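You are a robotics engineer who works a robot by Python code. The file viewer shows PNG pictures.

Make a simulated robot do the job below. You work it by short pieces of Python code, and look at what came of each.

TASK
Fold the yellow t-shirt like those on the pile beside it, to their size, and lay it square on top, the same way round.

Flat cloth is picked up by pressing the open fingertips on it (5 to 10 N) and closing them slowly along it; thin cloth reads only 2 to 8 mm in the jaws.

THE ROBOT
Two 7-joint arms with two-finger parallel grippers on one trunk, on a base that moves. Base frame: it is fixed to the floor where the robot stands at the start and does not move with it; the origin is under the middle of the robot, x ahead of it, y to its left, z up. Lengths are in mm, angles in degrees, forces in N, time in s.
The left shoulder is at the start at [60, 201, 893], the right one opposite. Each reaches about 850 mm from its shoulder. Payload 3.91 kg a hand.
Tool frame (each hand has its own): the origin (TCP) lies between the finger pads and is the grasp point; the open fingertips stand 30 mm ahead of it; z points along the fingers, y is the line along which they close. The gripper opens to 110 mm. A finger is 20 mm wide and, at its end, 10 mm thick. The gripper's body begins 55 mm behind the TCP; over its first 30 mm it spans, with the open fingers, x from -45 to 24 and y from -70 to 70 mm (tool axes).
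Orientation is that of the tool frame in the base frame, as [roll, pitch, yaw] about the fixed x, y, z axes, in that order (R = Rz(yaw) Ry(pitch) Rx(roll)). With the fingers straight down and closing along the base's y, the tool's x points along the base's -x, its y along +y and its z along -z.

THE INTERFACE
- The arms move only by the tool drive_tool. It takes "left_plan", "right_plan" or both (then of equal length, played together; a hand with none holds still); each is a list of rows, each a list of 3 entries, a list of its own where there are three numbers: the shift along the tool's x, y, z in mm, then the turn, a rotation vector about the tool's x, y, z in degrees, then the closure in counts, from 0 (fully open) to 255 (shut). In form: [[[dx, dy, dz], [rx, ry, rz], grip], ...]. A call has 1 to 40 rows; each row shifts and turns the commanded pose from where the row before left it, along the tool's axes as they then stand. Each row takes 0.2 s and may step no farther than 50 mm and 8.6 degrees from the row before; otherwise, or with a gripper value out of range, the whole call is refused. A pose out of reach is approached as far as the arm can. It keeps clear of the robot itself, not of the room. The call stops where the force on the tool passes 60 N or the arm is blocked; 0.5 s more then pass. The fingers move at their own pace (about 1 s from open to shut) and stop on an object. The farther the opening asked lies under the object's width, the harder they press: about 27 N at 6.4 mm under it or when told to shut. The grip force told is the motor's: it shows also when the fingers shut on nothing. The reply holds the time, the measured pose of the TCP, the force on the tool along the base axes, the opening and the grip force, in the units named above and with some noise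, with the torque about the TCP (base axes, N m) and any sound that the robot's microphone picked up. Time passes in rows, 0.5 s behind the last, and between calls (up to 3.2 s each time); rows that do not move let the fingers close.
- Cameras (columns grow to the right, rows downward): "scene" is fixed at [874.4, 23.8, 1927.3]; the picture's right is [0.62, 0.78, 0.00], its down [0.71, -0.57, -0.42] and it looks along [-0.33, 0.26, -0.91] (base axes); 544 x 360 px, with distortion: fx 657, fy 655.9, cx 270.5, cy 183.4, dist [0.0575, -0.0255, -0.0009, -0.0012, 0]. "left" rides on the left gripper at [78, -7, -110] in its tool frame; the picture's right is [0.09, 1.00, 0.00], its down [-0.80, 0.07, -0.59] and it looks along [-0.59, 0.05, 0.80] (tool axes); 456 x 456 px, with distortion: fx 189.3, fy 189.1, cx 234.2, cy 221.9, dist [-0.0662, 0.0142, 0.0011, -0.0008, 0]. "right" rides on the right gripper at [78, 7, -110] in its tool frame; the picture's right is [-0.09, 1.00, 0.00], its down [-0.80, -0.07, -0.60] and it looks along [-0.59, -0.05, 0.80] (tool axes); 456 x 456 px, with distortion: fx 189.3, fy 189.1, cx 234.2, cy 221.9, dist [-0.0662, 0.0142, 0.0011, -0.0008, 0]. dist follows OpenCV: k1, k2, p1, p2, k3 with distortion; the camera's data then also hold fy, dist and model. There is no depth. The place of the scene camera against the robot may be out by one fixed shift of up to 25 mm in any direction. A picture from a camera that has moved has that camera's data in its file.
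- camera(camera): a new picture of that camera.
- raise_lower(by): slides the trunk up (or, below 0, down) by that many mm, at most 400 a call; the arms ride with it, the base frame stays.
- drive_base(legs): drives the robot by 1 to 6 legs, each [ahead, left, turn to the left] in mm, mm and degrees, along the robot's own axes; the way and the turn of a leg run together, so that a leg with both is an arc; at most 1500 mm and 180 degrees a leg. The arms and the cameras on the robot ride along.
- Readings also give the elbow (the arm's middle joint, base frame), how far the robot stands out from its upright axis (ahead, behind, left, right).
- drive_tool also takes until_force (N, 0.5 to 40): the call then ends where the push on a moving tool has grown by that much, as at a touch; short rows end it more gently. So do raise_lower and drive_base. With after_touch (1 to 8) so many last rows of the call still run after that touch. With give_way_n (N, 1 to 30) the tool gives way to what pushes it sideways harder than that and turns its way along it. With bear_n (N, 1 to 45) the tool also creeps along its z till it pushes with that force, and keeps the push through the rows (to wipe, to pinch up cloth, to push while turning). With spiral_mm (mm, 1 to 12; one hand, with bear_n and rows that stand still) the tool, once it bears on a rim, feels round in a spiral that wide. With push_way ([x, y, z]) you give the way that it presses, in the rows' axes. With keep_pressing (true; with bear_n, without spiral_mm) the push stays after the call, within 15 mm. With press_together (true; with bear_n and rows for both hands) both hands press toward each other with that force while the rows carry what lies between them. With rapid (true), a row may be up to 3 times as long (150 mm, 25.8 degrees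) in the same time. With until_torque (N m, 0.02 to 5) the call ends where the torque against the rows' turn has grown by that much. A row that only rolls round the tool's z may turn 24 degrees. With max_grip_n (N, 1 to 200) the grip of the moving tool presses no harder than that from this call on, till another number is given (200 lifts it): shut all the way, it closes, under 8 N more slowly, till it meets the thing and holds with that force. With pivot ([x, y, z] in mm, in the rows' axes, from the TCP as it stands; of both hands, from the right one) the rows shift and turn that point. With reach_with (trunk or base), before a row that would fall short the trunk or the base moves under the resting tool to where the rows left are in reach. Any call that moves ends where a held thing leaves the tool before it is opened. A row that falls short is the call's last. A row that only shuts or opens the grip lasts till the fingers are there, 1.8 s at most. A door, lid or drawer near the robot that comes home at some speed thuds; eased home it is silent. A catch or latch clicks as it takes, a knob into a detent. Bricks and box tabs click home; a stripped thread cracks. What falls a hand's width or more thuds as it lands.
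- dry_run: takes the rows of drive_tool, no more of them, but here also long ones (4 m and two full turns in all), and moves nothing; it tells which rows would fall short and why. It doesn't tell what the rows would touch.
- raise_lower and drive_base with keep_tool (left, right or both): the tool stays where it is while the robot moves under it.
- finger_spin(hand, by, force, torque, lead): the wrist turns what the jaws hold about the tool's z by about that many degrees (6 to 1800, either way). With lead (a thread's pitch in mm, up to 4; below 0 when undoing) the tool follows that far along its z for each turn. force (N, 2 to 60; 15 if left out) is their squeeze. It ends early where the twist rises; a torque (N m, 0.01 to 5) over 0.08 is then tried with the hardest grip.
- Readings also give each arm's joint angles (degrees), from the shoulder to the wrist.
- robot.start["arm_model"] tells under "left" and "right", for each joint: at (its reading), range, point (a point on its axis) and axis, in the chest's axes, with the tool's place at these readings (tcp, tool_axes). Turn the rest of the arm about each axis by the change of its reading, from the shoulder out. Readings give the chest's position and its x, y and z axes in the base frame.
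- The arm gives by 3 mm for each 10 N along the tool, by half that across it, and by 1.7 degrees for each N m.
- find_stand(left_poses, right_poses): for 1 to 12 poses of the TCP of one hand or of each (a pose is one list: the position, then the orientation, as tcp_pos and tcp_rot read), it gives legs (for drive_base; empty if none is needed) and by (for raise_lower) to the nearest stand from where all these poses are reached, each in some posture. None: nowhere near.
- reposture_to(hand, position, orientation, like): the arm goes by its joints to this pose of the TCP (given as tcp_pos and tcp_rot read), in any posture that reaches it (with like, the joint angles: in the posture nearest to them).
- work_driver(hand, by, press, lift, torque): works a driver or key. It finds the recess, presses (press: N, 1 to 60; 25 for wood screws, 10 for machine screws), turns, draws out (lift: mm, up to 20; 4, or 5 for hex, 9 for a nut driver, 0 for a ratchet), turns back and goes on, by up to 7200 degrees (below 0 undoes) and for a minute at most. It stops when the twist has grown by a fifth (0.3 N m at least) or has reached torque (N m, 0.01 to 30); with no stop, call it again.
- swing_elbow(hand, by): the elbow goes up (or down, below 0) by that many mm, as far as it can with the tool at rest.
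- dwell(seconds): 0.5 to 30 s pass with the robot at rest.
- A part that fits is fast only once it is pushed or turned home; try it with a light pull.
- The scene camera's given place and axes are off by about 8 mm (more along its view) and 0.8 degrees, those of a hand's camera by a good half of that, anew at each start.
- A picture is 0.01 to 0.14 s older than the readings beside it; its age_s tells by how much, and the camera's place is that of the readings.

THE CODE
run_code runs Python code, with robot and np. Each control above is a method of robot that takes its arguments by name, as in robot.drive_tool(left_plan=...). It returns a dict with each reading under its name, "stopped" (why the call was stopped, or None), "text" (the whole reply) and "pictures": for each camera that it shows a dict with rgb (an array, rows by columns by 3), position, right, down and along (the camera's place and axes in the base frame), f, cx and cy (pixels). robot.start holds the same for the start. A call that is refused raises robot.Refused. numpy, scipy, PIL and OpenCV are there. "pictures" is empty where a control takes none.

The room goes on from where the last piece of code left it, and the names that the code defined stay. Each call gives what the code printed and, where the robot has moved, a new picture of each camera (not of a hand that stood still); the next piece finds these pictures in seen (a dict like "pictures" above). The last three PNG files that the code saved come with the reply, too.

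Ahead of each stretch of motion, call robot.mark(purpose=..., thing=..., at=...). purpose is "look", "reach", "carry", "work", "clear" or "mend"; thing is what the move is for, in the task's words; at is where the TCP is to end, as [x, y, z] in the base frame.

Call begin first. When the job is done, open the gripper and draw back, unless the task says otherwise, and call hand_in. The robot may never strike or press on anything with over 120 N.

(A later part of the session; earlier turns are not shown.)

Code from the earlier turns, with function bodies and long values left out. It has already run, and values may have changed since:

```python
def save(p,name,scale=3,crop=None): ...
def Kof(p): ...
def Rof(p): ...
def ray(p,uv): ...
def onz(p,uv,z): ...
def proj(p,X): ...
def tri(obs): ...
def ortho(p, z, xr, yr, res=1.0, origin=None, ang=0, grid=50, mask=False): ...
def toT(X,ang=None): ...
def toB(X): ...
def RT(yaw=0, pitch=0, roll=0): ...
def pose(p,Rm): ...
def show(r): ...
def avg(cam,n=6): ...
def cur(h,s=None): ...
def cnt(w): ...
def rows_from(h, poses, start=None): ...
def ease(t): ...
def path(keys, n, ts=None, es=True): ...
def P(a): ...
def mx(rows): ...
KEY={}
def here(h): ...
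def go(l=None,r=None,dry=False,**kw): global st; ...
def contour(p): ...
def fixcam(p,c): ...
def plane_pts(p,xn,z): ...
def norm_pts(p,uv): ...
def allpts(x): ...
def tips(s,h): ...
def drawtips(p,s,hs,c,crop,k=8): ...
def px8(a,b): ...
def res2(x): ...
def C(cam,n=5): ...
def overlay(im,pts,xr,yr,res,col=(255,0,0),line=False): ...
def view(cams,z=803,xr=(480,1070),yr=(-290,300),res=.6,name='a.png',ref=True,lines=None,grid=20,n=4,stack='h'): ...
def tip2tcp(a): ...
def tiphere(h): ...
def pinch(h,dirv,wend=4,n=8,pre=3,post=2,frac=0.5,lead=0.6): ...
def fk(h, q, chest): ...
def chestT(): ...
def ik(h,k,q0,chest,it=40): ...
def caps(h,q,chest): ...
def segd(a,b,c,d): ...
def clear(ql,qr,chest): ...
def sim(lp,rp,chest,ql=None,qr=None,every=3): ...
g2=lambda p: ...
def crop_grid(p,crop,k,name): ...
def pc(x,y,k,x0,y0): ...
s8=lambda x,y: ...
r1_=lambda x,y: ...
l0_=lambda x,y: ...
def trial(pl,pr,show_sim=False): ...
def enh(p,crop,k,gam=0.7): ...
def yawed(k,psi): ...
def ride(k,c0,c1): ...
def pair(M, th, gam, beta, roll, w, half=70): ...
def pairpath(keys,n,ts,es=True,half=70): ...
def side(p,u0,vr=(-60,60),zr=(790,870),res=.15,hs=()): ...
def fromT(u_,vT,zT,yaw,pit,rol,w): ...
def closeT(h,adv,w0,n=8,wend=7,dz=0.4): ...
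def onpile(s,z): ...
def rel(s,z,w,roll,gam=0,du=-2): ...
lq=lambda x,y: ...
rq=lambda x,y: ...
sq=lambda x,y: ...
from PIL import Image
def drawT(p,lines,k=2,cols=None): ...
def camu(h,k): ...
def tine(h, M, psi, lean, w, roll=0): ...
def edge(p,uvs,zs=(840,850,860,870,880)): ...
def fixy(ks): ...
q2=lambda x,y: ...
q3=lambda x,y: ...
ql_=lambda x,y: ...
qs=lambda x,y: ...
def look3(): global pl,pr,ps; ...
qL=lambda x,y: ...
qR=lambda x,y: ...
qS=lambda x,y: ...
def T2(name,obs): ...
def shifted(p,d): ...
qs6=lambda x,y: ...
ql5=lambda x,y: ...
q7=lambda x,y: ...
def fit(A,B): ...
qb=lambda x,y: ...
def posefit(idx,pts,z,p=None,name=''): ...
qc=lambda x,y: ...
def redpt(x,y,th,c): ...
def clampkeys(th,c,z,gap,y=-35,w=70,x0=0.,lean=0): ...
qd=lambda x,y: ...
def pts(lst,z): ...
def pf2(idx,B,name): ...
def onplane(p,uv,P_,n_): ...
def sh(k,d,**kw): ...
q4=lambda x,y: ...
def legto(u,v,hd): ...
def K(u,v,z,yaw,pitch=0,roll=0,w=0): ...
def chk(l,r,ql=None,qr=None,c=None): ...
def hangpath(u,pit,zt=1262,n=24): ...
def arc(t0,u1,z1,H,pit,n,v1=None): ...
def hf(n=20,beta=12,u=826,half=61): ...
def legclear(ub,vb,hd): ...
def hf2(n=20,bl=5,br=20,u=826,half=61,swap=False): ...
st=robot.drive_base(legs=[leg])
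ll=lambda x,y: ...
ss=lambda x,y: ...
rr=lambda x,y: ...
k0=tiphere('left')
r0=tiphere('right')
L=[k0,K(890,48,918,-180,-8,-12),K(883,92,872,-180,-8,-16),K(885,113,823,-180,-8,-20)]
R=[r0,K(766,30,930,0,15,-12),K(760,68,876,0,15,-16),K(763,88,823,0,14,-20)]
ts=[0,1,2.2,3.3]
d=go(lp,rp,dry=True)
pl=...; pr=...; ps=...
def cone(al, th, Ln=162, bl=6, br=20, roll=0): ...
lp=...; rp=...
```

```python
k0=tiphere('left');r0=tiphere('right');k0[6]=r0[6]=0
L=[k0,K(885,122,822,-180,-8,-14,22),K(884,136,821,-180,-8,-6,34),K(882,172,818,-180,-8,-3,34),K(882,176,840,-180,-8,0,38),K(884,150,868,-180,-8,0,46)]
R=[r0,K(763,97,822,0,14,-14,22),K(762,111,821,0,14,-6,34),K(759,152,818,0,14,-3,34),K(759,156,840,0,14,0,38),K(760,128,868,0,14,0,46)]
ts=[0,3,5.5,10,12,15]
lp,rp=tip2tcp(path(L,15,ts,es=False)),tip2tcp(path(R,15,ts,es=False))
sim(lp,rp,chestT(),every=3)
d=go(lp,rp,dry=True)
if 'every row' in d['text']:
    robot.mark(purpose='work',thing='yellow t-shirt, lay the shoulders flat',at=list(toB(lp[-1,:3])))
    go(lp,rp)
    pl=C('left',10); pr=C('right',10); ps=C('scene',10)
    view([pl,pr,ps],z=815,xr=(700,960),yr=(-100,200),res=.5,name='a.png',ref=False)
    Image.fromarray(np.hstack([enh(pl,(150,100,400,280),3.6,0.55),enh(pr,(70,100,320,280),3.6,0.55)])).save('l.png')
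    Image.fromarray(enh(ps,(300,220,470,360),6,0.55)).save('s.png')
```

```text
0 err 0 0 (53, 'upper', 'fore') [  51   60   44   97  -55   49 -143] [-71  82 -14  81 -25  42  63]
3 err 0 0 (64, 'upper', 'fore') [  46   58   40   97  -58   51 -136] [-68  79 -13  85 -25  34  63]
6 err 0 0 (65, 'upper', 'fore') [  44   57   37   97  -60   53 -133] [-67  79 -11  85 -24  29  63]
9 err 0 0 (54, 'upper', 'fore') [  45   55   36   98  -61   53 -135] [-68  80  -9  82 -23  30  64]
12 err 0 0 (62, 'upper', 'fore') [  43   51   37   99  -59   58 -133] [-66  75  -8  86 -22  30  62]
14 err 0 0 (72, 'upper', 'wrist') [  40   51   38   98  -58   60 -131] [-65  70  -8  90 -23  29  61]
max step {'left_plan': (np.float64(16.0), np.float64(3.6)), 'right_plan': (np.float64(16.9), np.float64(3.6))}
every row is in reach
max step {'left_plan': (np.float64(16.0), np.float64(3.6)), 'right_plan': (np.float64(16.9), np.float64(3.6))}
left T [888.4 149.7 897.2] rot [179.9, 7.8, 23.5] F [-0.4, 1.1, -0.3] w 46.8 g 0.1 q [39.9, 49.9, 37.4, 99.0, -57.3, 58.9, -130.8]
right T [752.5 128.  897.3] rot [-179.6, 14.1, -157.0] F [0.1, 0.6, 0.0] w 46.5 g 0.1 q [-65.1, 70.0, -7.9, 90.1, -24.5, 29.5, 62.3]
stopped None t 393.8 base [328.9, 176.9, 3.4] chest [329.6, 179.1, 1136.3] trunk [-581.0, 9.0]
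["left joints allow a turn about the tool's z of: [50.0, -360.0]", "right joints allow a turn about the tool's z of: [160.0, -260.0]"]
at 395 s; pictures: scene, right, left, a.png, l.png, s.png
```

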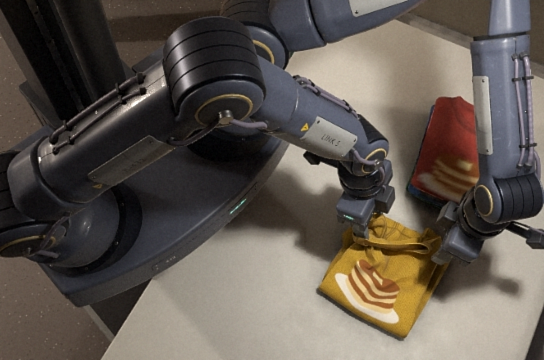

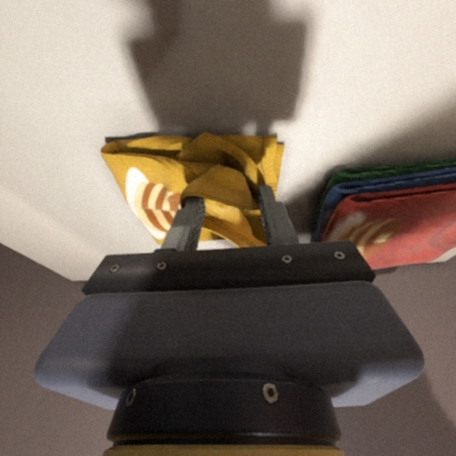

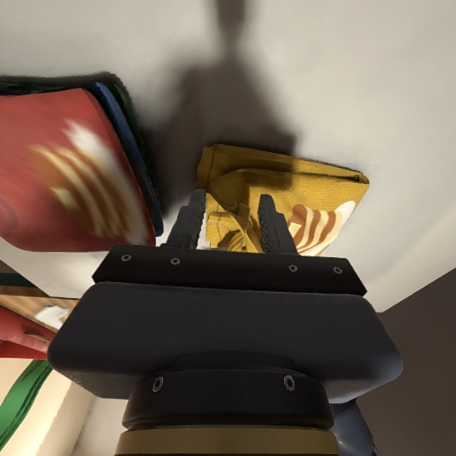

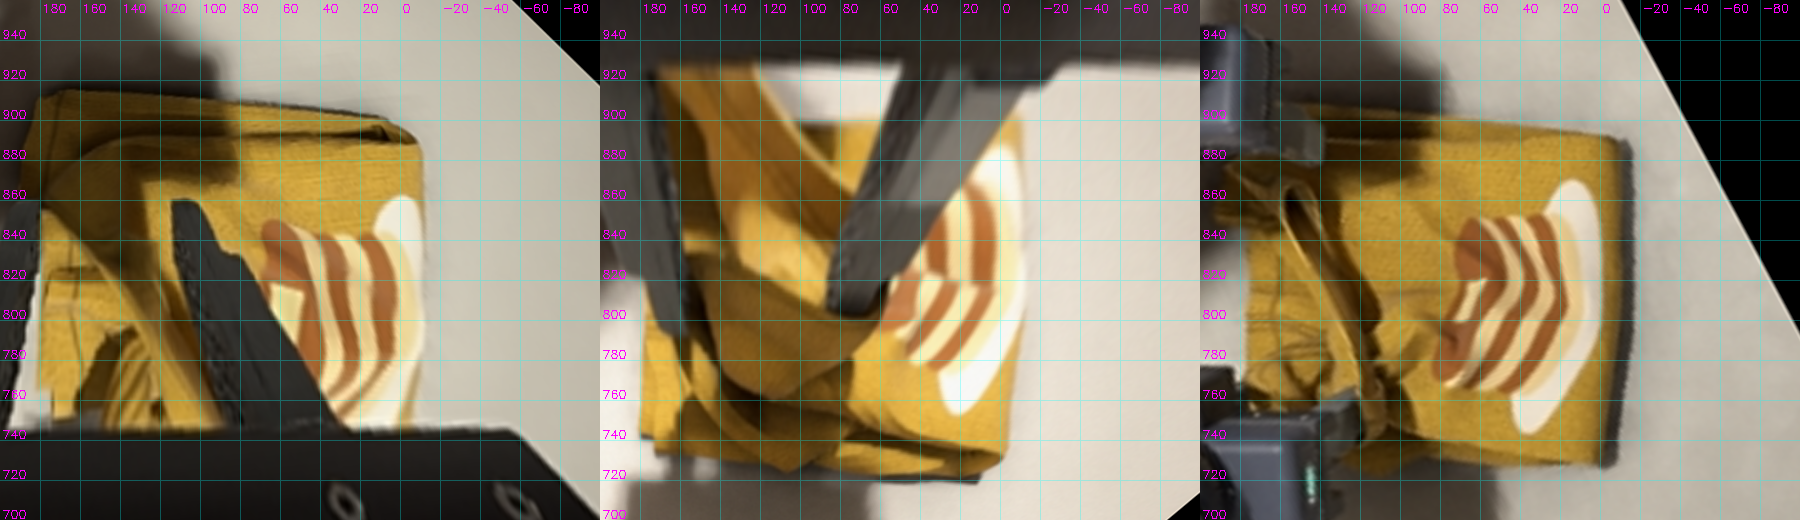

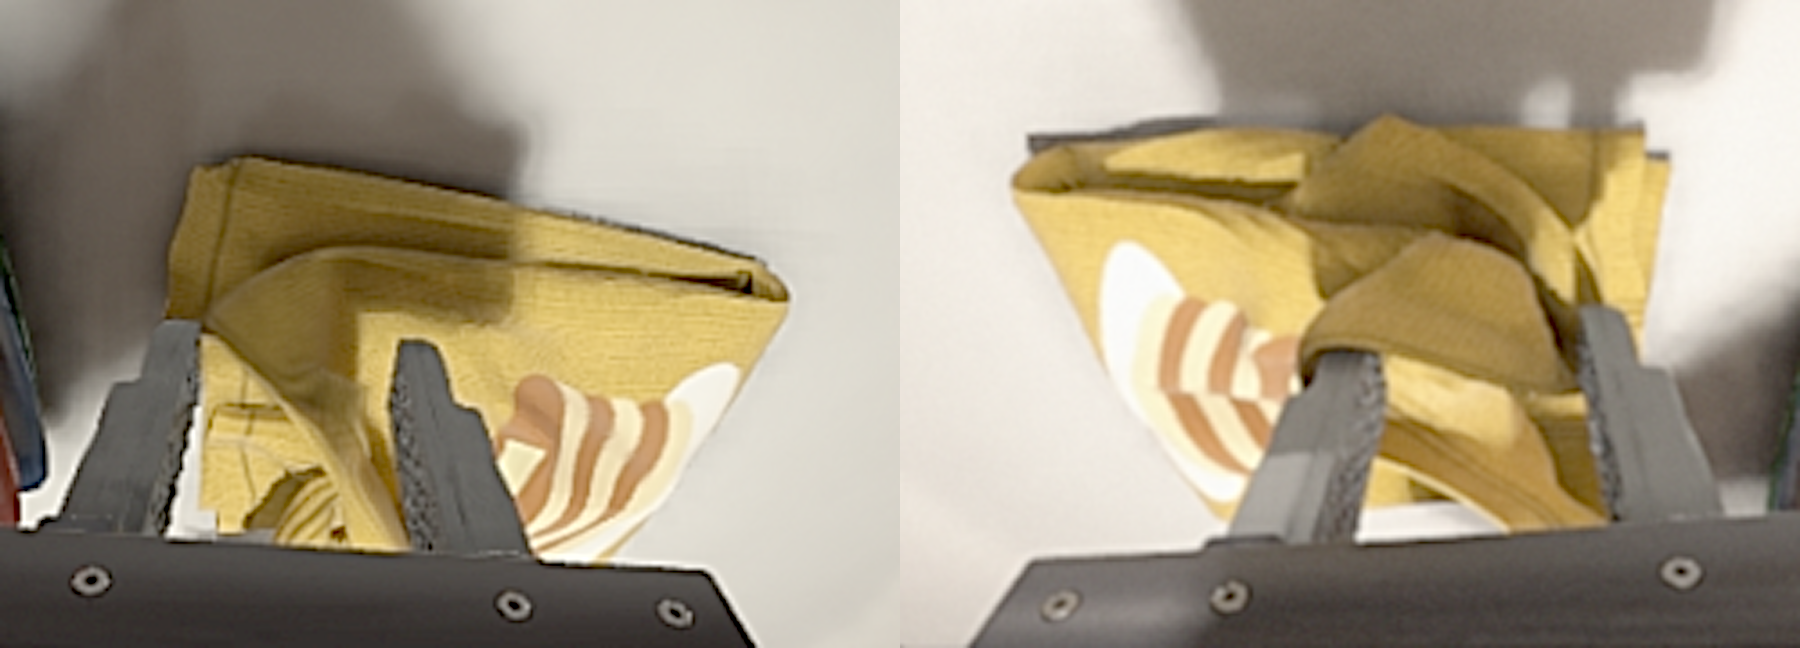

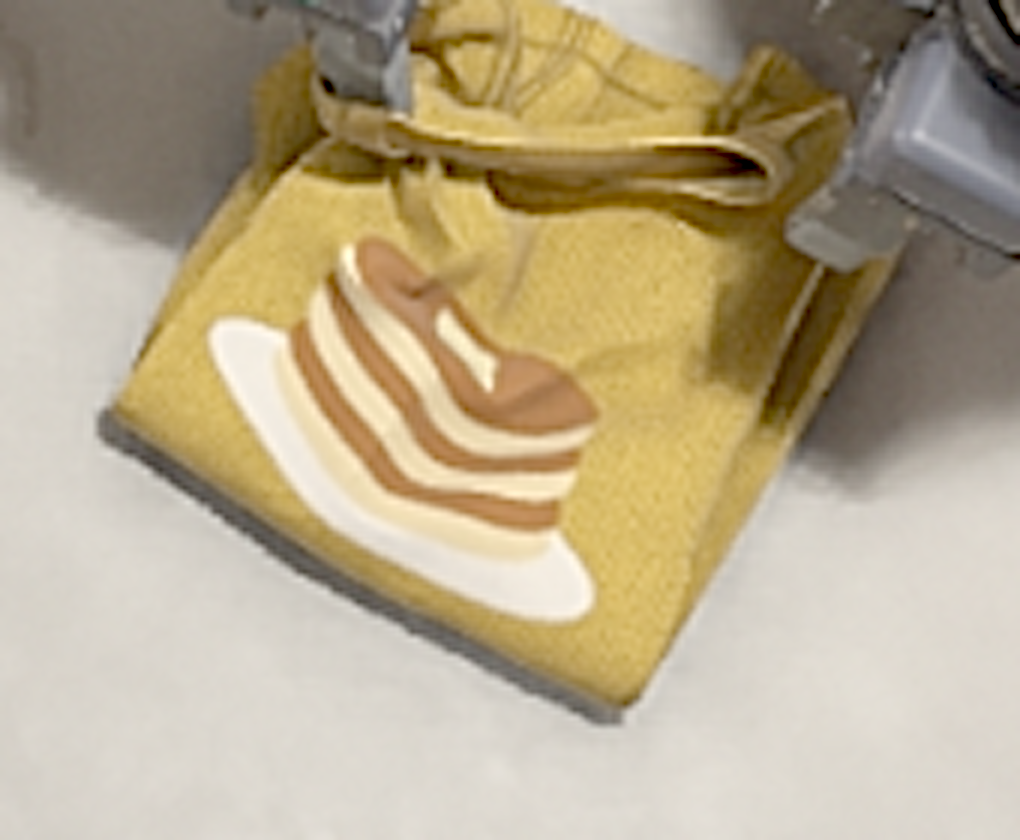

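```python
pl=C('left',14); pr=C('right',14); ps=C('scene',14)
Image.fromarray(enh(pr,(160,120,290,250),8,0.5)).save('r.png')
Image.fromarray(enh(ps,(335,205,405,275),14,0.5)).save('s.png')
print(proj(pl,toB(tiphere('right')[:3])))
```

```text
[[240.06864936 276.5113753 ]]
at 395 s; pictures: r.png, s.png
```

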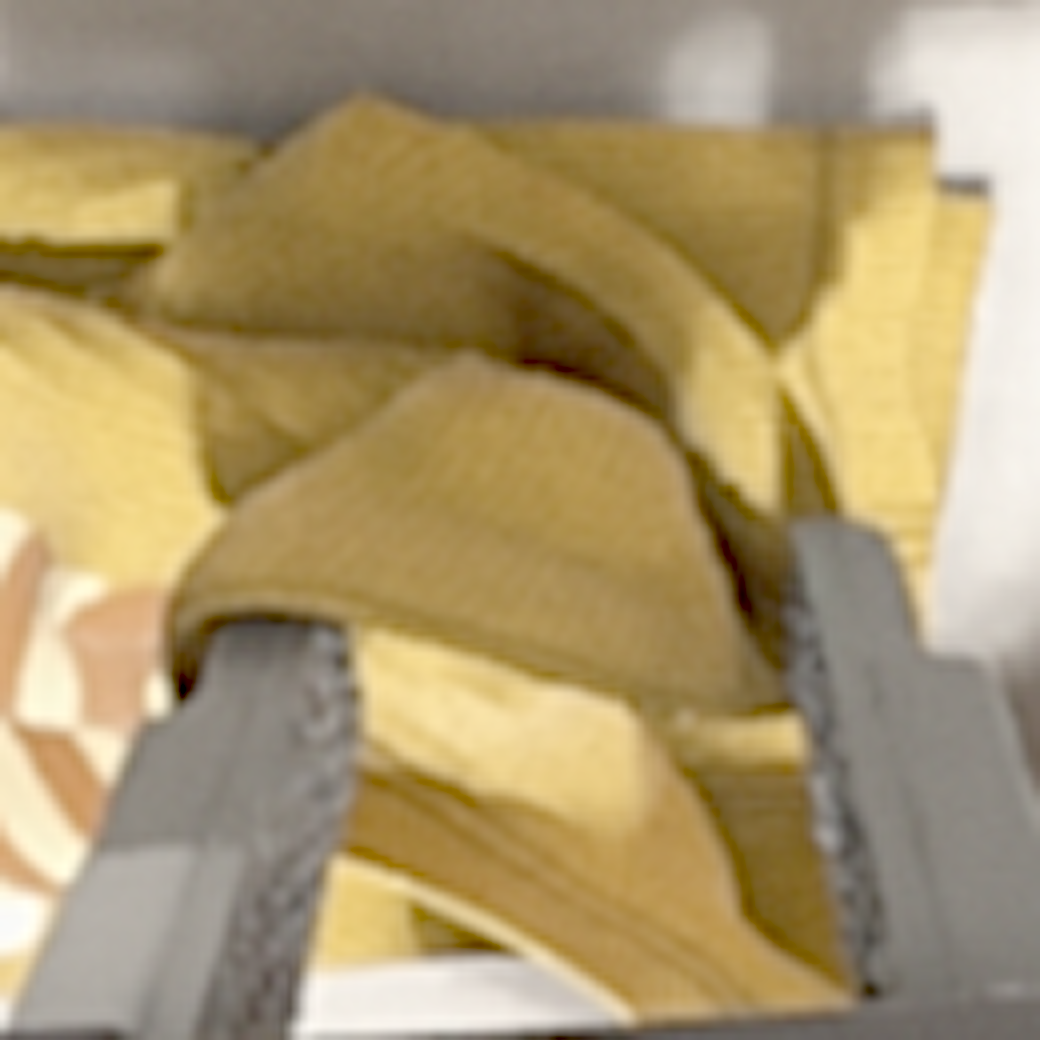

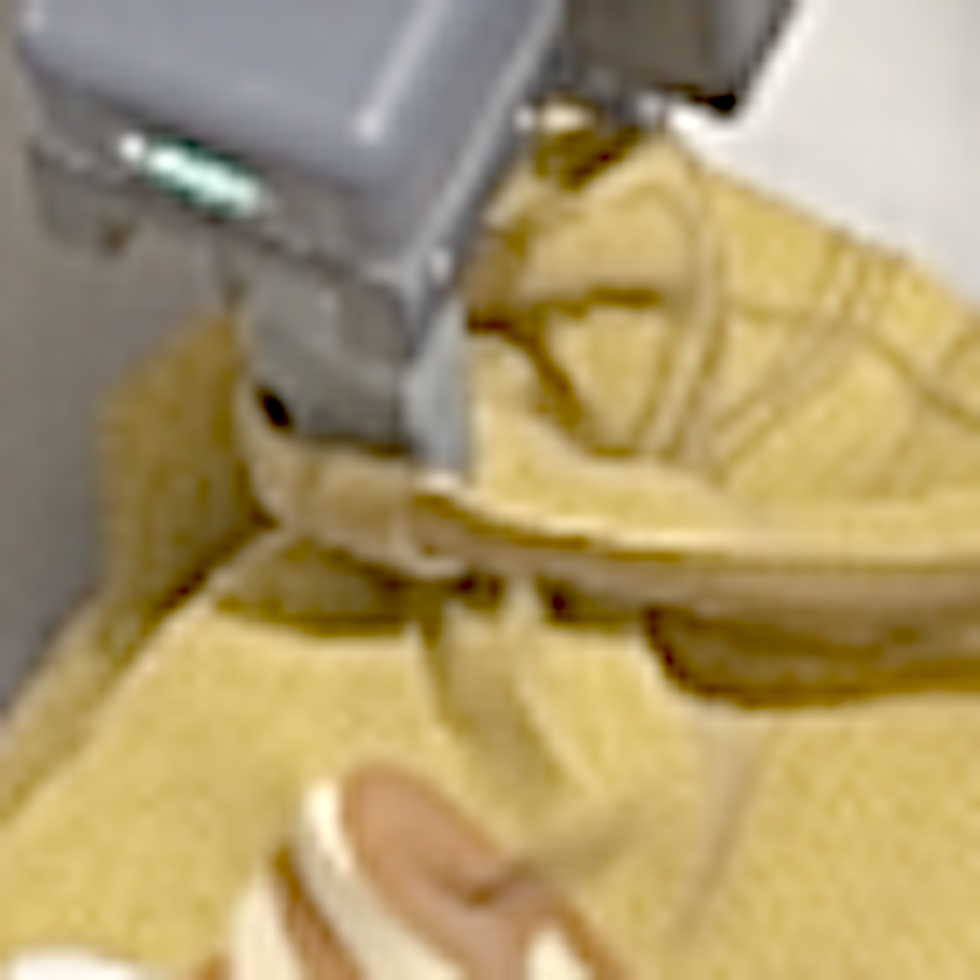

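```python
r0=tiphere('right')
rp=tip2tcp(path([r0,K(759,146,878,0,14,0,46),K(758,166,905,0,14,0,46)],6))
robot.mark(purpose='mend',thing='yellow t-shirt, free the near shoulder from the finger',at=list(toB(rp[-1,:3])))
sim([here('left')]*6,rp,chestT(),every=5)
go(None,rp)
pl=C('left',10); pr=C('right',10); ps=C('scene',10)
Image.fromarray(np.hstack([enh(pl,(150,100,400,280),3.6,0.55),enh(pr,(70,100,320,280),3.6,0.55)])).save('l.png')
Image.fromarray(enh(ps,(300,200,470,350),6,0.55)).save('s.png')
```

```text
0 err 0 0 (66, 'upper', 'wrist') [  40   50   37   98  -57   59 -131] [-65  70  -7  89 -24  30  62]
5 err 0 0 (29, 'upper', 'wrist') [  40   50   37   98  -57   59 -131] [-67  69  -5  84 -23  38  62]
max step {'right_plan': (np.float64(11.3), np.float64(0.6))}
left T [888.2 150.3 897.3] rot [179.8, 7.8, 23.5] F [-0.2, 1.0, 0.2] w 46.8 g 0.0 q [39.9, 49.8, 37.4, 99.1, -57.2, 58.9, -131.0]
right T [750.7 166.9 933.8] rot [180.0, 13.7, -156.6] F [0.2, 0.0, 0.1] w 46.5 g 0.0 q [-67.0, 68.6, -5.1, 84.1, -22.4, 37.7, 61.5]
stopped None t 396.8 base [328.9, 176.9, 3.4] chest [329.4, 179.2, 1136.3] trunk [-581.0, 9.0]
["right joints allow a turn about the tool's z of: [150.0, -260.0]"]
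at 397 s; pictures: scene, right, l.png, s.png
```

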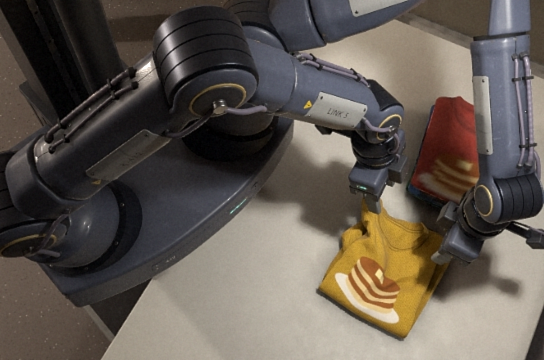

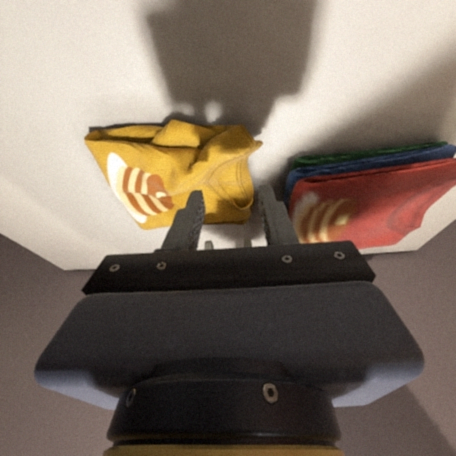

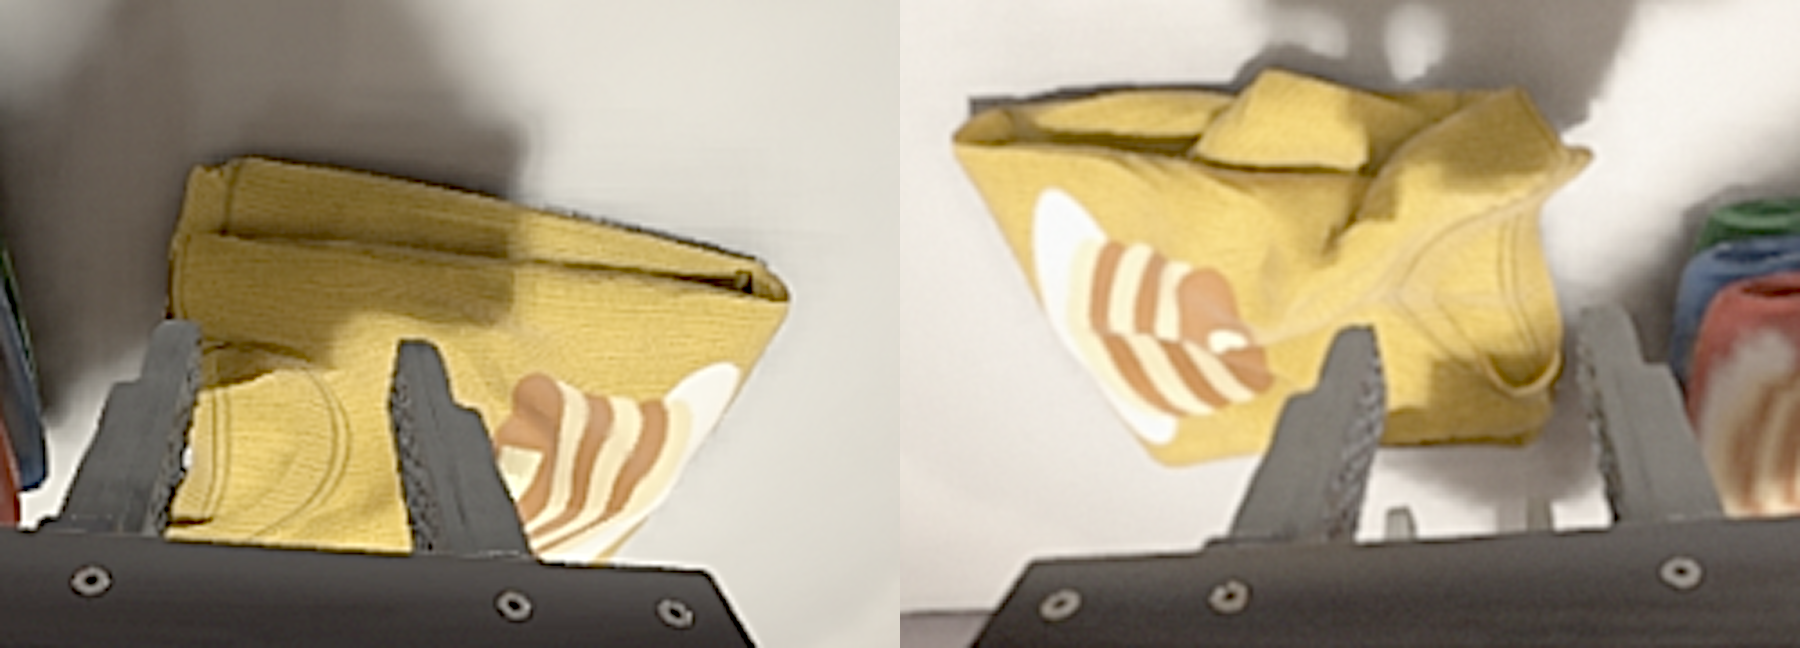

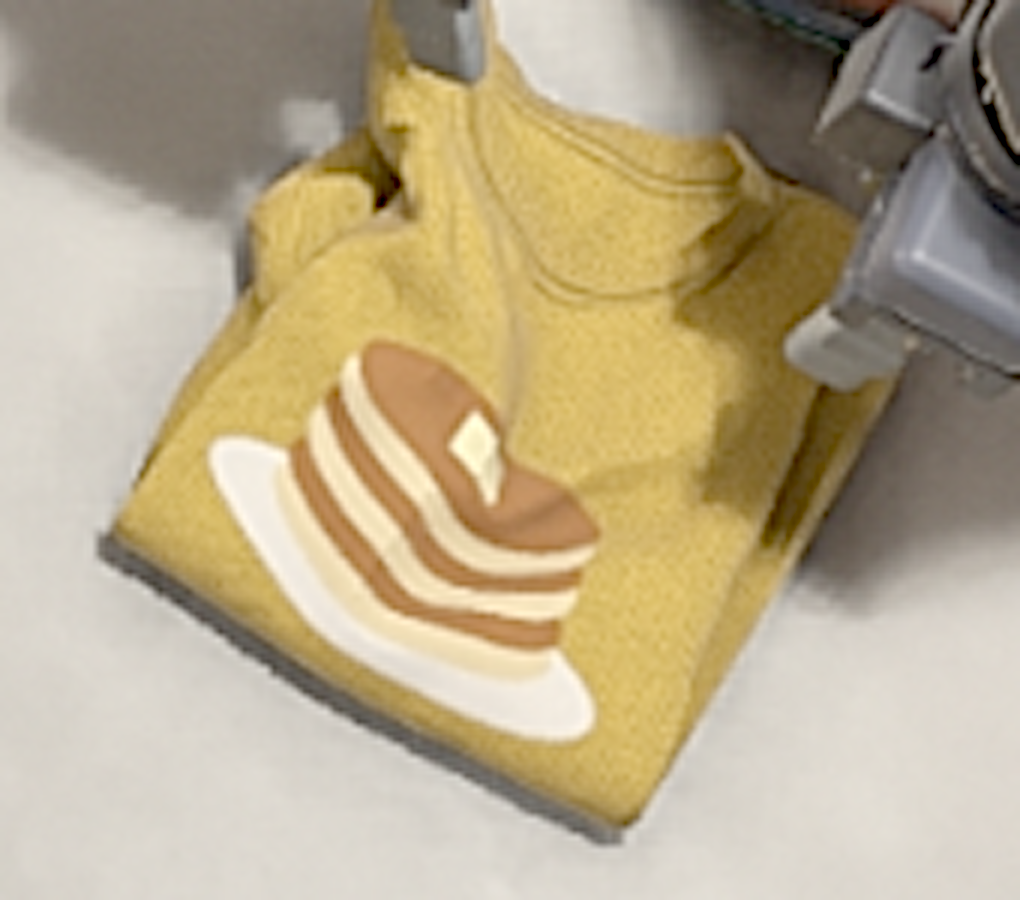

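```python
view([pl,pr,ps],z=815,xr=(690,950),yr=(-40,250),res=.48,name='a.png',ref=False)
Image.fromarray(enh(pr,(80,110,280,230),7,0.55)).save('r.png')
Image.fromarray(enh(ps,(310,190,460,345),7,0.55)).save('s.png')
```

```text
at 397 s; pictures: a.png, r.png, s.png
```

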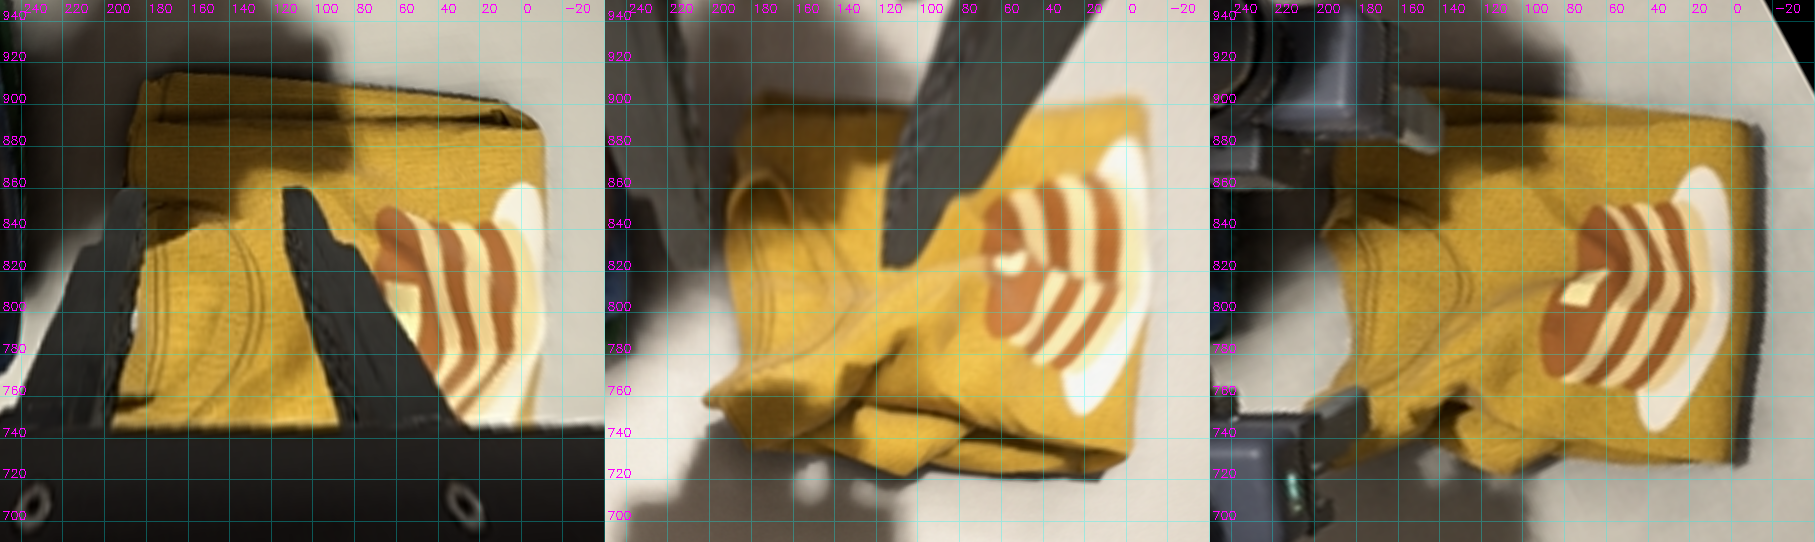

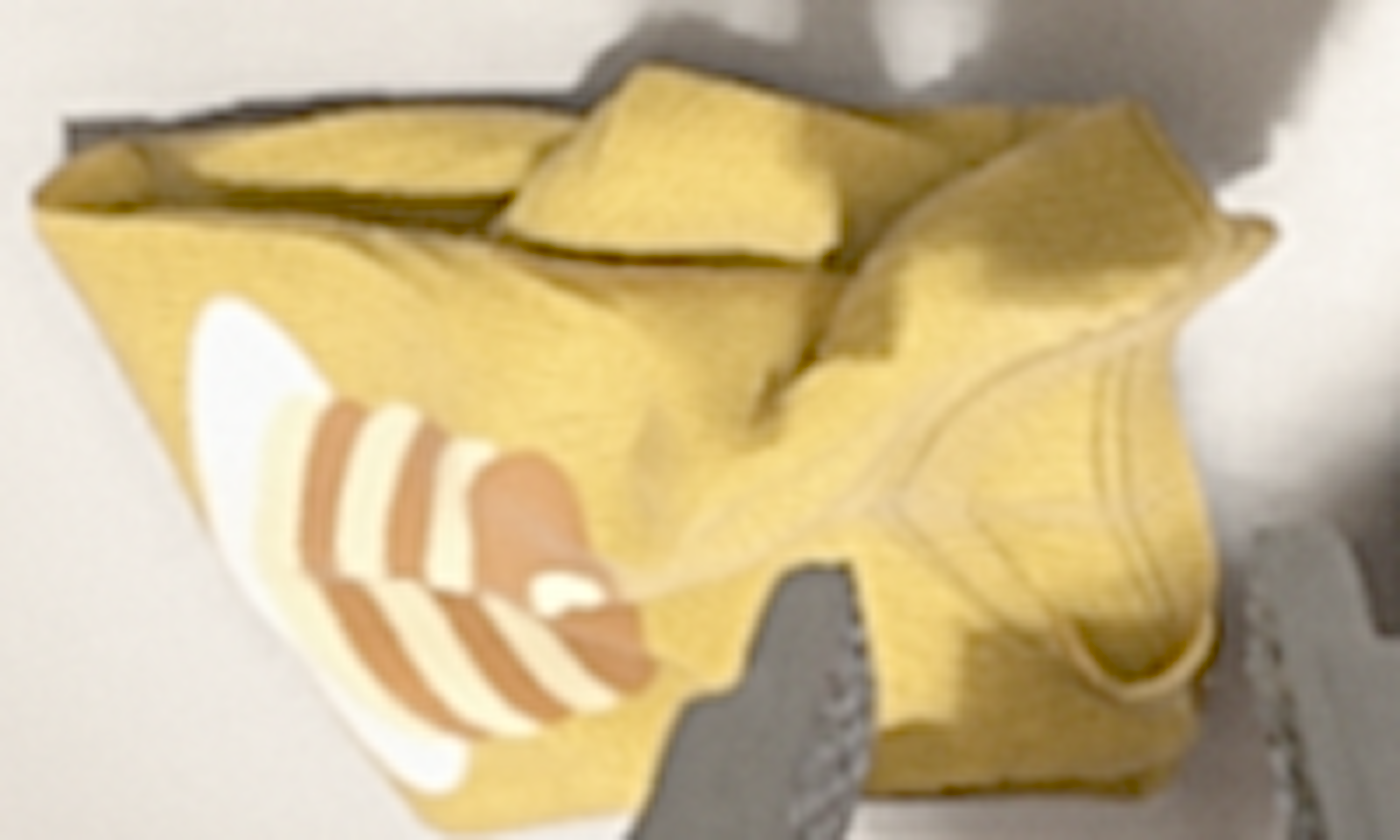

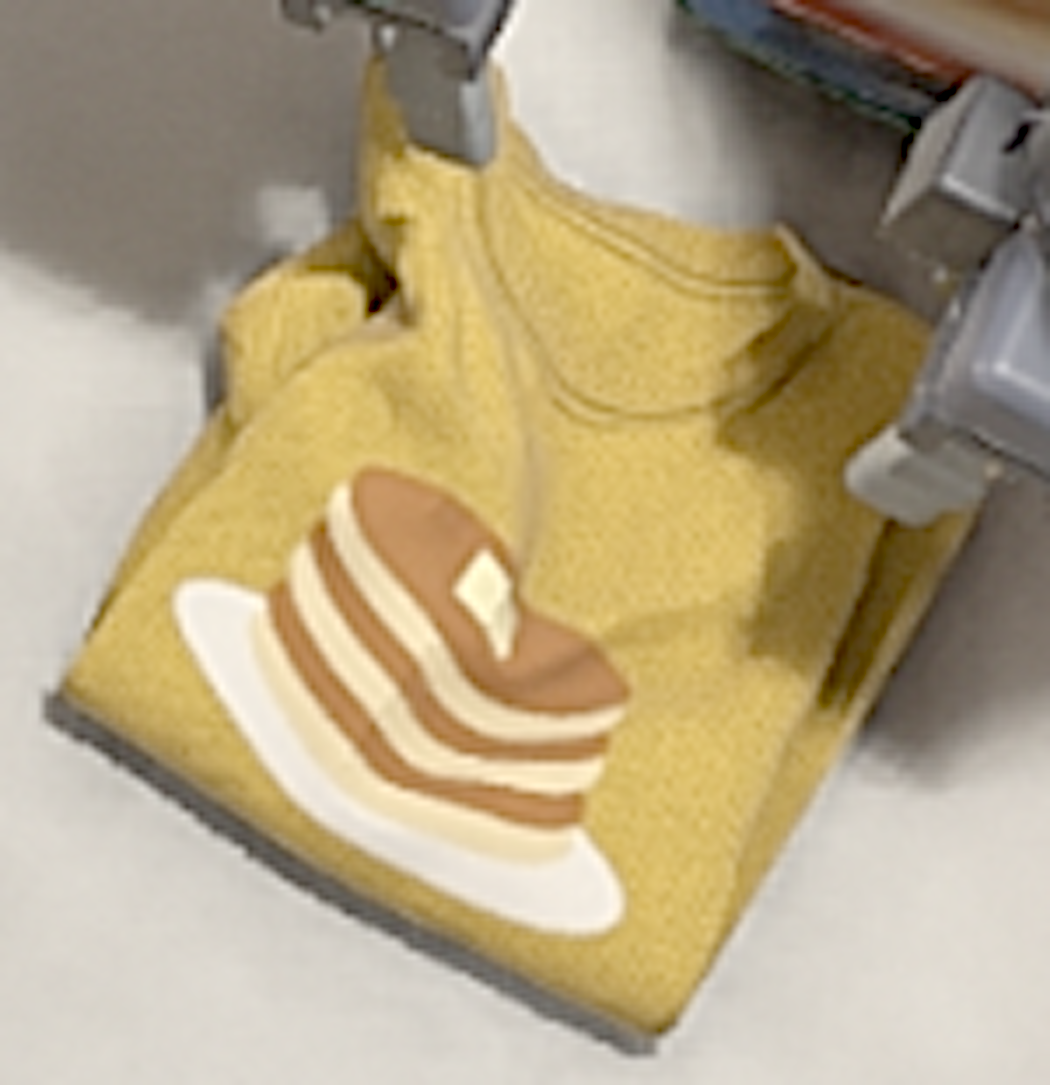

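```python
rr=lambda x,y:pc(x,y,7,80,110); ss=lambda x,y:pc(x,y,7,310,190); ll=lambda x,y:pc(x,y,3.6,150,100)
T2('butter',[(pr,rr(568,592)),(ps,ss(485,598))])
T2('plate near end',[(pr,rr(228,297)),(ps,ss(176,590))])
T2('plate far end',[(pr,rr(440,792)),(ps,ss(620,912)),(pl,ll(735,368))])
T2('cake near',[(pr,rr(520,452)),(ps,ss(362,470))])
T2('cake far',[(pr,rr(640,690)),(ps,ss(630,695)),(pl,ll(532,376))])
T2('fold near',[(pr,rr(35,208)),(ps,ss(62,685))])
T2('fold far',[(pr,rr(430,828)),(ps,ss(672,1030)),(pl,ll(790,295))])
T2('sleeve corner',[(pr,rr(645,66)),(ps,ss(220,330))])
T2('notch',[(pr,rr(845,270)),(ps,ss(390,310))])
T2('far collar tip',[(pr,rr(1215,600)),(ps,ss(783,226))])
T2('neck scoop',[(pr,rr(900,515)),(ps,ss(610,420)),(pl,ll(348,440))])
```

```text
butter [811.  65. 831.] [0.1, 0.1]
plate near end [744.  33. 829.] [0.3, 0.3]
plate far end [870.  10. 829.] [1.6, 1.0, 2.2]
cake near [770.  76. 843.] [0.8, 0.8]
cake far [851.  65. 817.] [1.3, 0.5, 1.7]
fold near [730.   2. 818.] [0.9, 0.9]
fold far [892.  -6. 818.] [1.0, 1.0, 0.6]
sleeve corner [723. 106. 811.] [0.1, 0.1]
notch [759. 130. 814.] [0.1, 0.1]
far collar tip [837. 193. 820.] [1.7, 1.7]
neck scoop [815. 128. 815.] [3.8, 4.2, 3.5]
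at 397 s; pictures: none, as the robot has not moved
```

```python
def onp(s,t): # s across (+ = far), t along from the pile's fold end
    a=np.radians(5.3);return np.array([877,249])+s*np.array([np.cos(a),np.sin(a)])+t*np.array([-np.sin(a),np.cos(a)])
def pk(t,z,roll,w=0,s0=0,half=65,bl=8,br=13,psi=5.3):
    F=np.r_[onp(s0+half,t),z];N=np.r_[onp(s0-half,t),z]
    return yawed(np.r_[F,-180,-bl,roll,w],psi),yawed(np.r_[N,0,br,roll,w],psi)
c0=chestT()
for c1 in ([375,235,1137,0.],[375,225,1137,8.],[375,190,1137,12.]):
    c1=np.array(c1);print('base',c1,legclear(c1[0],c1[1],c1[3]))
    q=(st['left_joint angles'],st['right_joint angles'])
    for f in (.33,.66,1): q=sim([here('left')],[here('right')],c0+(c1-c0)*f,*q,every=1)
    ks=[(K(880,160,805,-180,-8,-7),K(748,168,805,0,13,-7)),(K(885,150,1030,-180,-8,0),K(755,150,1030,0,13,0)),pk(10,1040,0),pk(110,975,-15),pk(150,880,-20)]
    sim(tip2tcp(path([a for a,b in ks],17,range(5),es=False)),tip2tcp(path([b for a,b in ks],17,range(5),es=False)),c1,*q,every=4)
```

```text
base [ 375.  235. 1137.    0.] [272, 73]
0 err 0 0 (67, 'fore', 'wrist') [  24   61   39   90  -59   65 -124] [-61  60 -11  99 -25  29  62]
0 err 0 0 (70, 'fore', 'wrist') [   8   71   41   78  -60   71 -121] [-54  53 -17 113 -28  20  61]
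0 err 0 0 (67, 'fore', 'wrist') [  -8   83   43   60  -60   77 -122] [-47  45 -26 125 -32  11  58]
0 err 0 0 (77, 'fore', 'wrist') [  -4   80   45   65  -59   74 -123] [-51  51 -29 125 -32  10  61]
4 err 0 0 (72, 'fore', 'wrist') [ -12   70   49   55  -53   93 -125] [-46  22 -19 120 -26  40  46]
8 err 0 0 (55, 'fore', 'wrist') [   0   64   49   55  -53   94 -133] [-49  38 -13 100 -21  46  45]
12 err 0 0 (35, 'fore', 'wrist') [  25   62   54   72  -50   78 -144] [-60  62 -15  82 -23  57  57]
16 err 0 0 (30, 'fore', 'wrist') [  34   70   53   73  -53   69 -152] [-61  78 -15  71 -23  57  61]
base [ 375.  225. 1137.    8.] [274, 63]
0 err 0 0 (64, 'fore', 'wrist') [  22   63   40   88  -60   67 -125] [-60  60 -12 101 -24  28  63]
0 err 0 0 (64, 'fore', 'wrist') [   4   75   43   73  -62   73 -124] [-54  51 -20 116 -27  18  63]
0 err 0 0 (54, 'fore', 'wrist') [ -16   88   46   52  -62   80 -128] [-47  43 -32 130 -33   8  62]
0 err 0 0 (67, 'fore', 'wrist') [ -12   85   48   57  -61   77 -127] [-50  50 -34 130 -32   7  64]
4 err 0 0 (59, 'fore', 'wrist') [ -21   76   51   45  -56   97 -130] [-49  17 -27 125 -27  40  50]
8 err 0 0 (39, 'fore', 'wrist') [  -9   71   50   44  -57   98 -139] [-49  34 -20 105 -20  45  47]
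12 err 0 0 (24, 'fore', 'wrist') [  15   69   56   62  -53   83 -147] [-58  59 -20  86 -21  56  58]
16 err 0 0 (16, 'fore', 'wrist') [  24   76   54   64  -55   74 -155] [-58  76 -19  75 -20  55  63]
base [ 375.  190. 1137.   12.] [242, 90]
0 err 0 0 (61, 'fore', 'wrist') [  22   63   40   87  -60   67 -126] [-60  60 -12 100 -24  29  64]
0 err 0 0 (58, 'fore', 'wrist') [   3   75   43   73  -62   74 -126] [-55  52 -20 115 -26  20  65]
0 err 0 0 (46, 'fore', 'wrist') [ -16   88   46   53  -63   80 -131] [-50  44 -32 129 -30   9  66]
0 err 0 0 (59, 'fore', 'wrist') [ -12   86   48   58  -61   78 -131] [-52  51 -33 129 -30   9  68]
4 err 0 0 (51, 'fore', 'wrist') [ -21   76   51   46  -57   97 -133] [-53  18 -29 124 -27  40  55]
8 err 0 0 (24, 'fore', 'wrist') [ -11   73   50   41  -58   99 -143] [-51  35 -22 103 -18  46  50]
12 err 0 0 (6, 'fore', 'wrist') [  12   71   56   57  -53   85 -152] [-57  61 -21  82 -19  58  59]
16 err 0 0 (-3, 'fore', 'wrist') [  21   78   54   57  -55   78 -160] [-57  78 -20  70 -18  59  63]
at 397 s; pictures: none, as the robot has not moved
```

```python
for c1 in ([374,265,1137,-8.],[374,250,1137,-14.]):
    c1=np.array(c1);print('base',c1,legclear(c1[0],c1[1],c1[3]))
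    q=(st['left_joint angles'],st['right_joint angles'])
    for f in (.5,1): q=sim([here('left')],[here('right')],c0+(c1-c0)*f,*q,every=1)
    ks=[(K(880,160,805,-180,-8,-7),K(748,168,805,0,13,-7)),(K(885,150,1030,-180,-8,0),K(755,150,1030,0,13,0)),pk(10,1040,0),pk(110,975,-15),pk(150,880,-20),pk(185,885,0)]
    sim(tip2tcp(path([a for a,b in ks],18,range(6),es=False)),tip2tcp(path([b for a,b in ks],18,range(6),es=False)),c1,*q,every=3)
```

```text
base [ 374.  265. 1137.   -8.] [282, 58]
0 err 0 0 (74, 'fore', 'wrist') [  19   64   40   86  -59   67 -120] [-57  57 -12 106 -27  24  59]
0 err 0 0 (77, 'fore', 'wrist') [  -2   80   43   64  -60   75 -118] [-44  46 -21 122 -34  13  53]
0 err 0 0 (80, 'wrist', 'wrist') [   1   76   45   69  -59   73 -118] [-48  49 -24 122 -35  14  55]
3 err 0 0 (82, 'wrist', 'wrist') [  -7   66   49   59  -53   92 -120] [-41  24 -13 117 -27  40  40]
6 err 0 0 (69, 'fore', 'wrist') [   5   61   49   59  -52   93 -127] [-45  37  -8  99 -23  46  39]
9 err 0 0 (54, 'fore', 'wrist') [  28   56   55   76  -49   78 -136] [-58  56 -10  86 -27  55  53]
12 err 0 0 (48, 'fore', 'wrist') [  40   63   54   81  -51   67 -145] [-62  74 -11  75 -28  56  59]
15 err 0 0 (46, 'fore', 'wrist') [  41   63   51   81  -54   66 -146] [-62  77 -10  71 -26  53  60]
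17 err 0 0 (54, 'fore', 'wrist') [  32   61   44   80  -60   73 -138] [-57  71  -6  80 -24  38  59]
base [ 374.  250. 1137.  -14.] [255, 80]
0 err 0 0 (74, 'fore', 'wrist') [  23   61   39   90  -59   64 -120] [-59  58 -10 103 -27  26  58]
0 err 0 0 (82, 'fore', 'wrist') [   6   73   40   74  -59   71 -115] [-47  49 -16 116 -32  17  51]
0 err 0 0 (80, 'wrist', 'wrist') [   9   69   43   78  -57   69 -116] [-51  52 -19 117 -33  18  53]
3 err 0 0 (81, 'wrist', 'wrist') [   2   59   48   69  -50   88 -118] [-44  29  -9 112 -25  41  40]
6 err 0 0 (72, 'fore', 'wrist') [  14   54   48   68  -49   89 -126] [-48  43  -4  93 -23  49  39]
9 err 0 0 (53, 'fore', 'wrist') [  38   49   53   82  -45   75 -139] [-61  61  -7  78 -26  58  51]
12 err 0 0 (48, 'fore', 'wrist') [  49   57   52   86  -47   63 -148] [-66  78  -8  67 -27  60  57]
15 err 0 0 (46, 'fore', 'wrist') [  50   57   49   85  -50   63 -149] [-65  82  -7  63 -26  58  58]
17 err 0 0 (55, 'fore', 'wrist') [  41   54   42   85  -57   69 -140] [-60  76  -3  72 -24  42  57]
at 397 s; pictures: none, as the robot has not moved
```

```python
robot.mark(purpose='reach',thing='yellow t-shirt, folded packet at both shoulder corners',at=list(toB([884,158,835])))
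leg=legto(374,258,-11);print(leg)
st=robot.drive_base(legs=[leg],keep_tool='both');print(chestT());show(st);print(KEY)
pl=C('left',10); pr=C('right',10); ps=C('scene',10)
view([pl,pr,ps],z=815,xr=(690,950),yr=(-40,250),res=.48,name='a.png',ref=False)
```

```text
[-58.28313068698945, 218.20757385164083, 8.900000000000002]
[ 375.94483963  260.10958759 1137.4         -10.9       ]
left T [888.5 150.3 897.7] rot [179.9, 8.2, 23.6] F [-0.6, 1.0, 0.2] w 46.8 g 0.2 q [0.7, 75.2, 39.5, 69.4, -57.3, 71.6, -116.2]
right T [750.3 166.6 934.2] rot [179.7, 14.1, -156.4] F [0.0, 0.1, 0.0] w 46.5 g 0.0 q [-46.8, 47.0, -20.0, 120.2, -31.3, 13.6, 49.7]
stopped None t 402.3 base [236.5, 390.1, 12.4] chest [242.4, 387.6, 1137.4] trunk [-582.0, 8.0]
{'left': array([ 888.17519303,  150.        ,  897.70804206, -180.        ,   -8.        ,    0.        ,   46.        ]), 'right': array([750.74234313, 166.        , 934.10887179,   0.        ,  14.        ,   0.        ,  46.        ])}
at 402 s; pictures: scene, a.png
```

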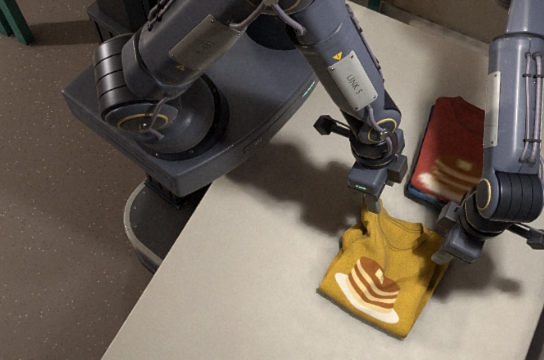

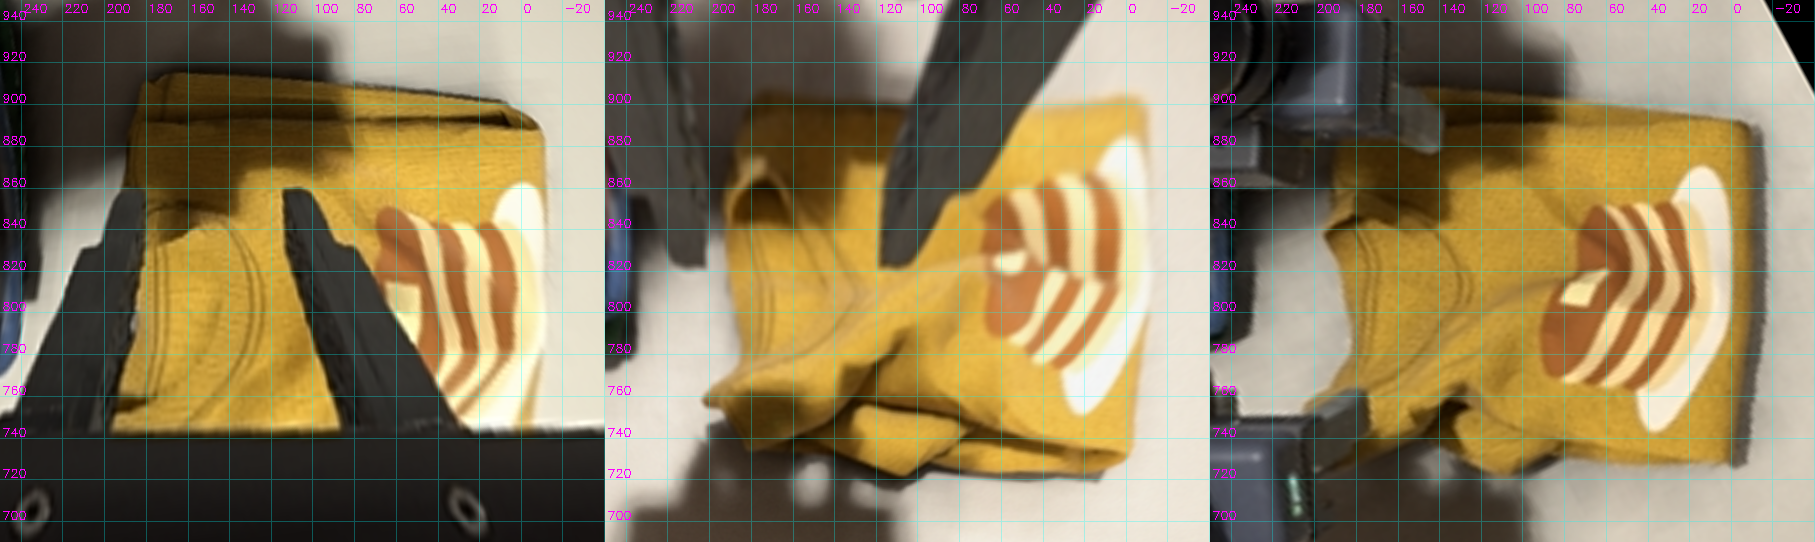

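```python
lp=tip2tcp(path([tiphere('left'),K(881,165,845,-180,-8,-4,56),K(881,166,811,-180,-8,-6,56)],7))
rp=tip2tcp(path([tiphere('right'),K(760,171,858,0,13,-4,72),K(761,171,811,0,12,-5,72)],7))
sim(lp,rp,chestT(),every=3)
go(lp,rp)
pl=C('left',8); pr=C('right',8); ps=C('scene',8)
Image.fromarray(np.hstack([enh(pl,(140,120,340,260),4.5,0.5),enh(pr,(130,120,330,260),4.5,0.5)])).save('l.png')
Image.fromarray(enh(ps,(310,190,470,345),6,0.55)).save('s.png')
```

```text
0 err 0 0 (80, 'fore', 'wrist') [   2   75   40   70  -58   70 -117] [-48  50 -21 119 -31  14  51]
3 err 0 0 (68, 'wrist', 'wrist') [   6   76   39   74  -59   64 -118] [-50  60 -23 116 -31  10  54]
6 err 0 0 (64, 'wrist', 'wrist') [   8   79   38   74  -61   61 -119] [-50  68 -24 113 -30   7  56]
max step {'left_plan': (np.float64(10.6), np.float64(1.4)), 'right_plan': (np.float64(17.4), np.float64(1.4))}
left T [885.5 169.4 840.7] rot [173.8, 7.7, 22.3] F [-0.3, 0.7, 0.5] w 55.7 g 0.1 q [7.4, 78.0, 37.9, 74.6, -60.3, 60.0, -118.4]
right T [754.8 174.4 840.2] rot [-174.8, 12.2, -155.6] F [0.3, -0.3, 1.9] w 72.5 g 0.0 q [-50.3, 67.6, -24.6, 113.2, -29.3, 6.0, 55.0]
stopped None t 404.2 base [236.6, 390.0, 12.4] chest [242.3, 388.1, 1137.4] trunk [-582.0, 8.0]
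["left joints allow a turn about the tool's z of: [50.0, -340.0]", "right joints allow a turn about the tool's z of: [210.0, -270.0]"]
at 404 s; pictures: scene, right, left, l.png, s.png
```

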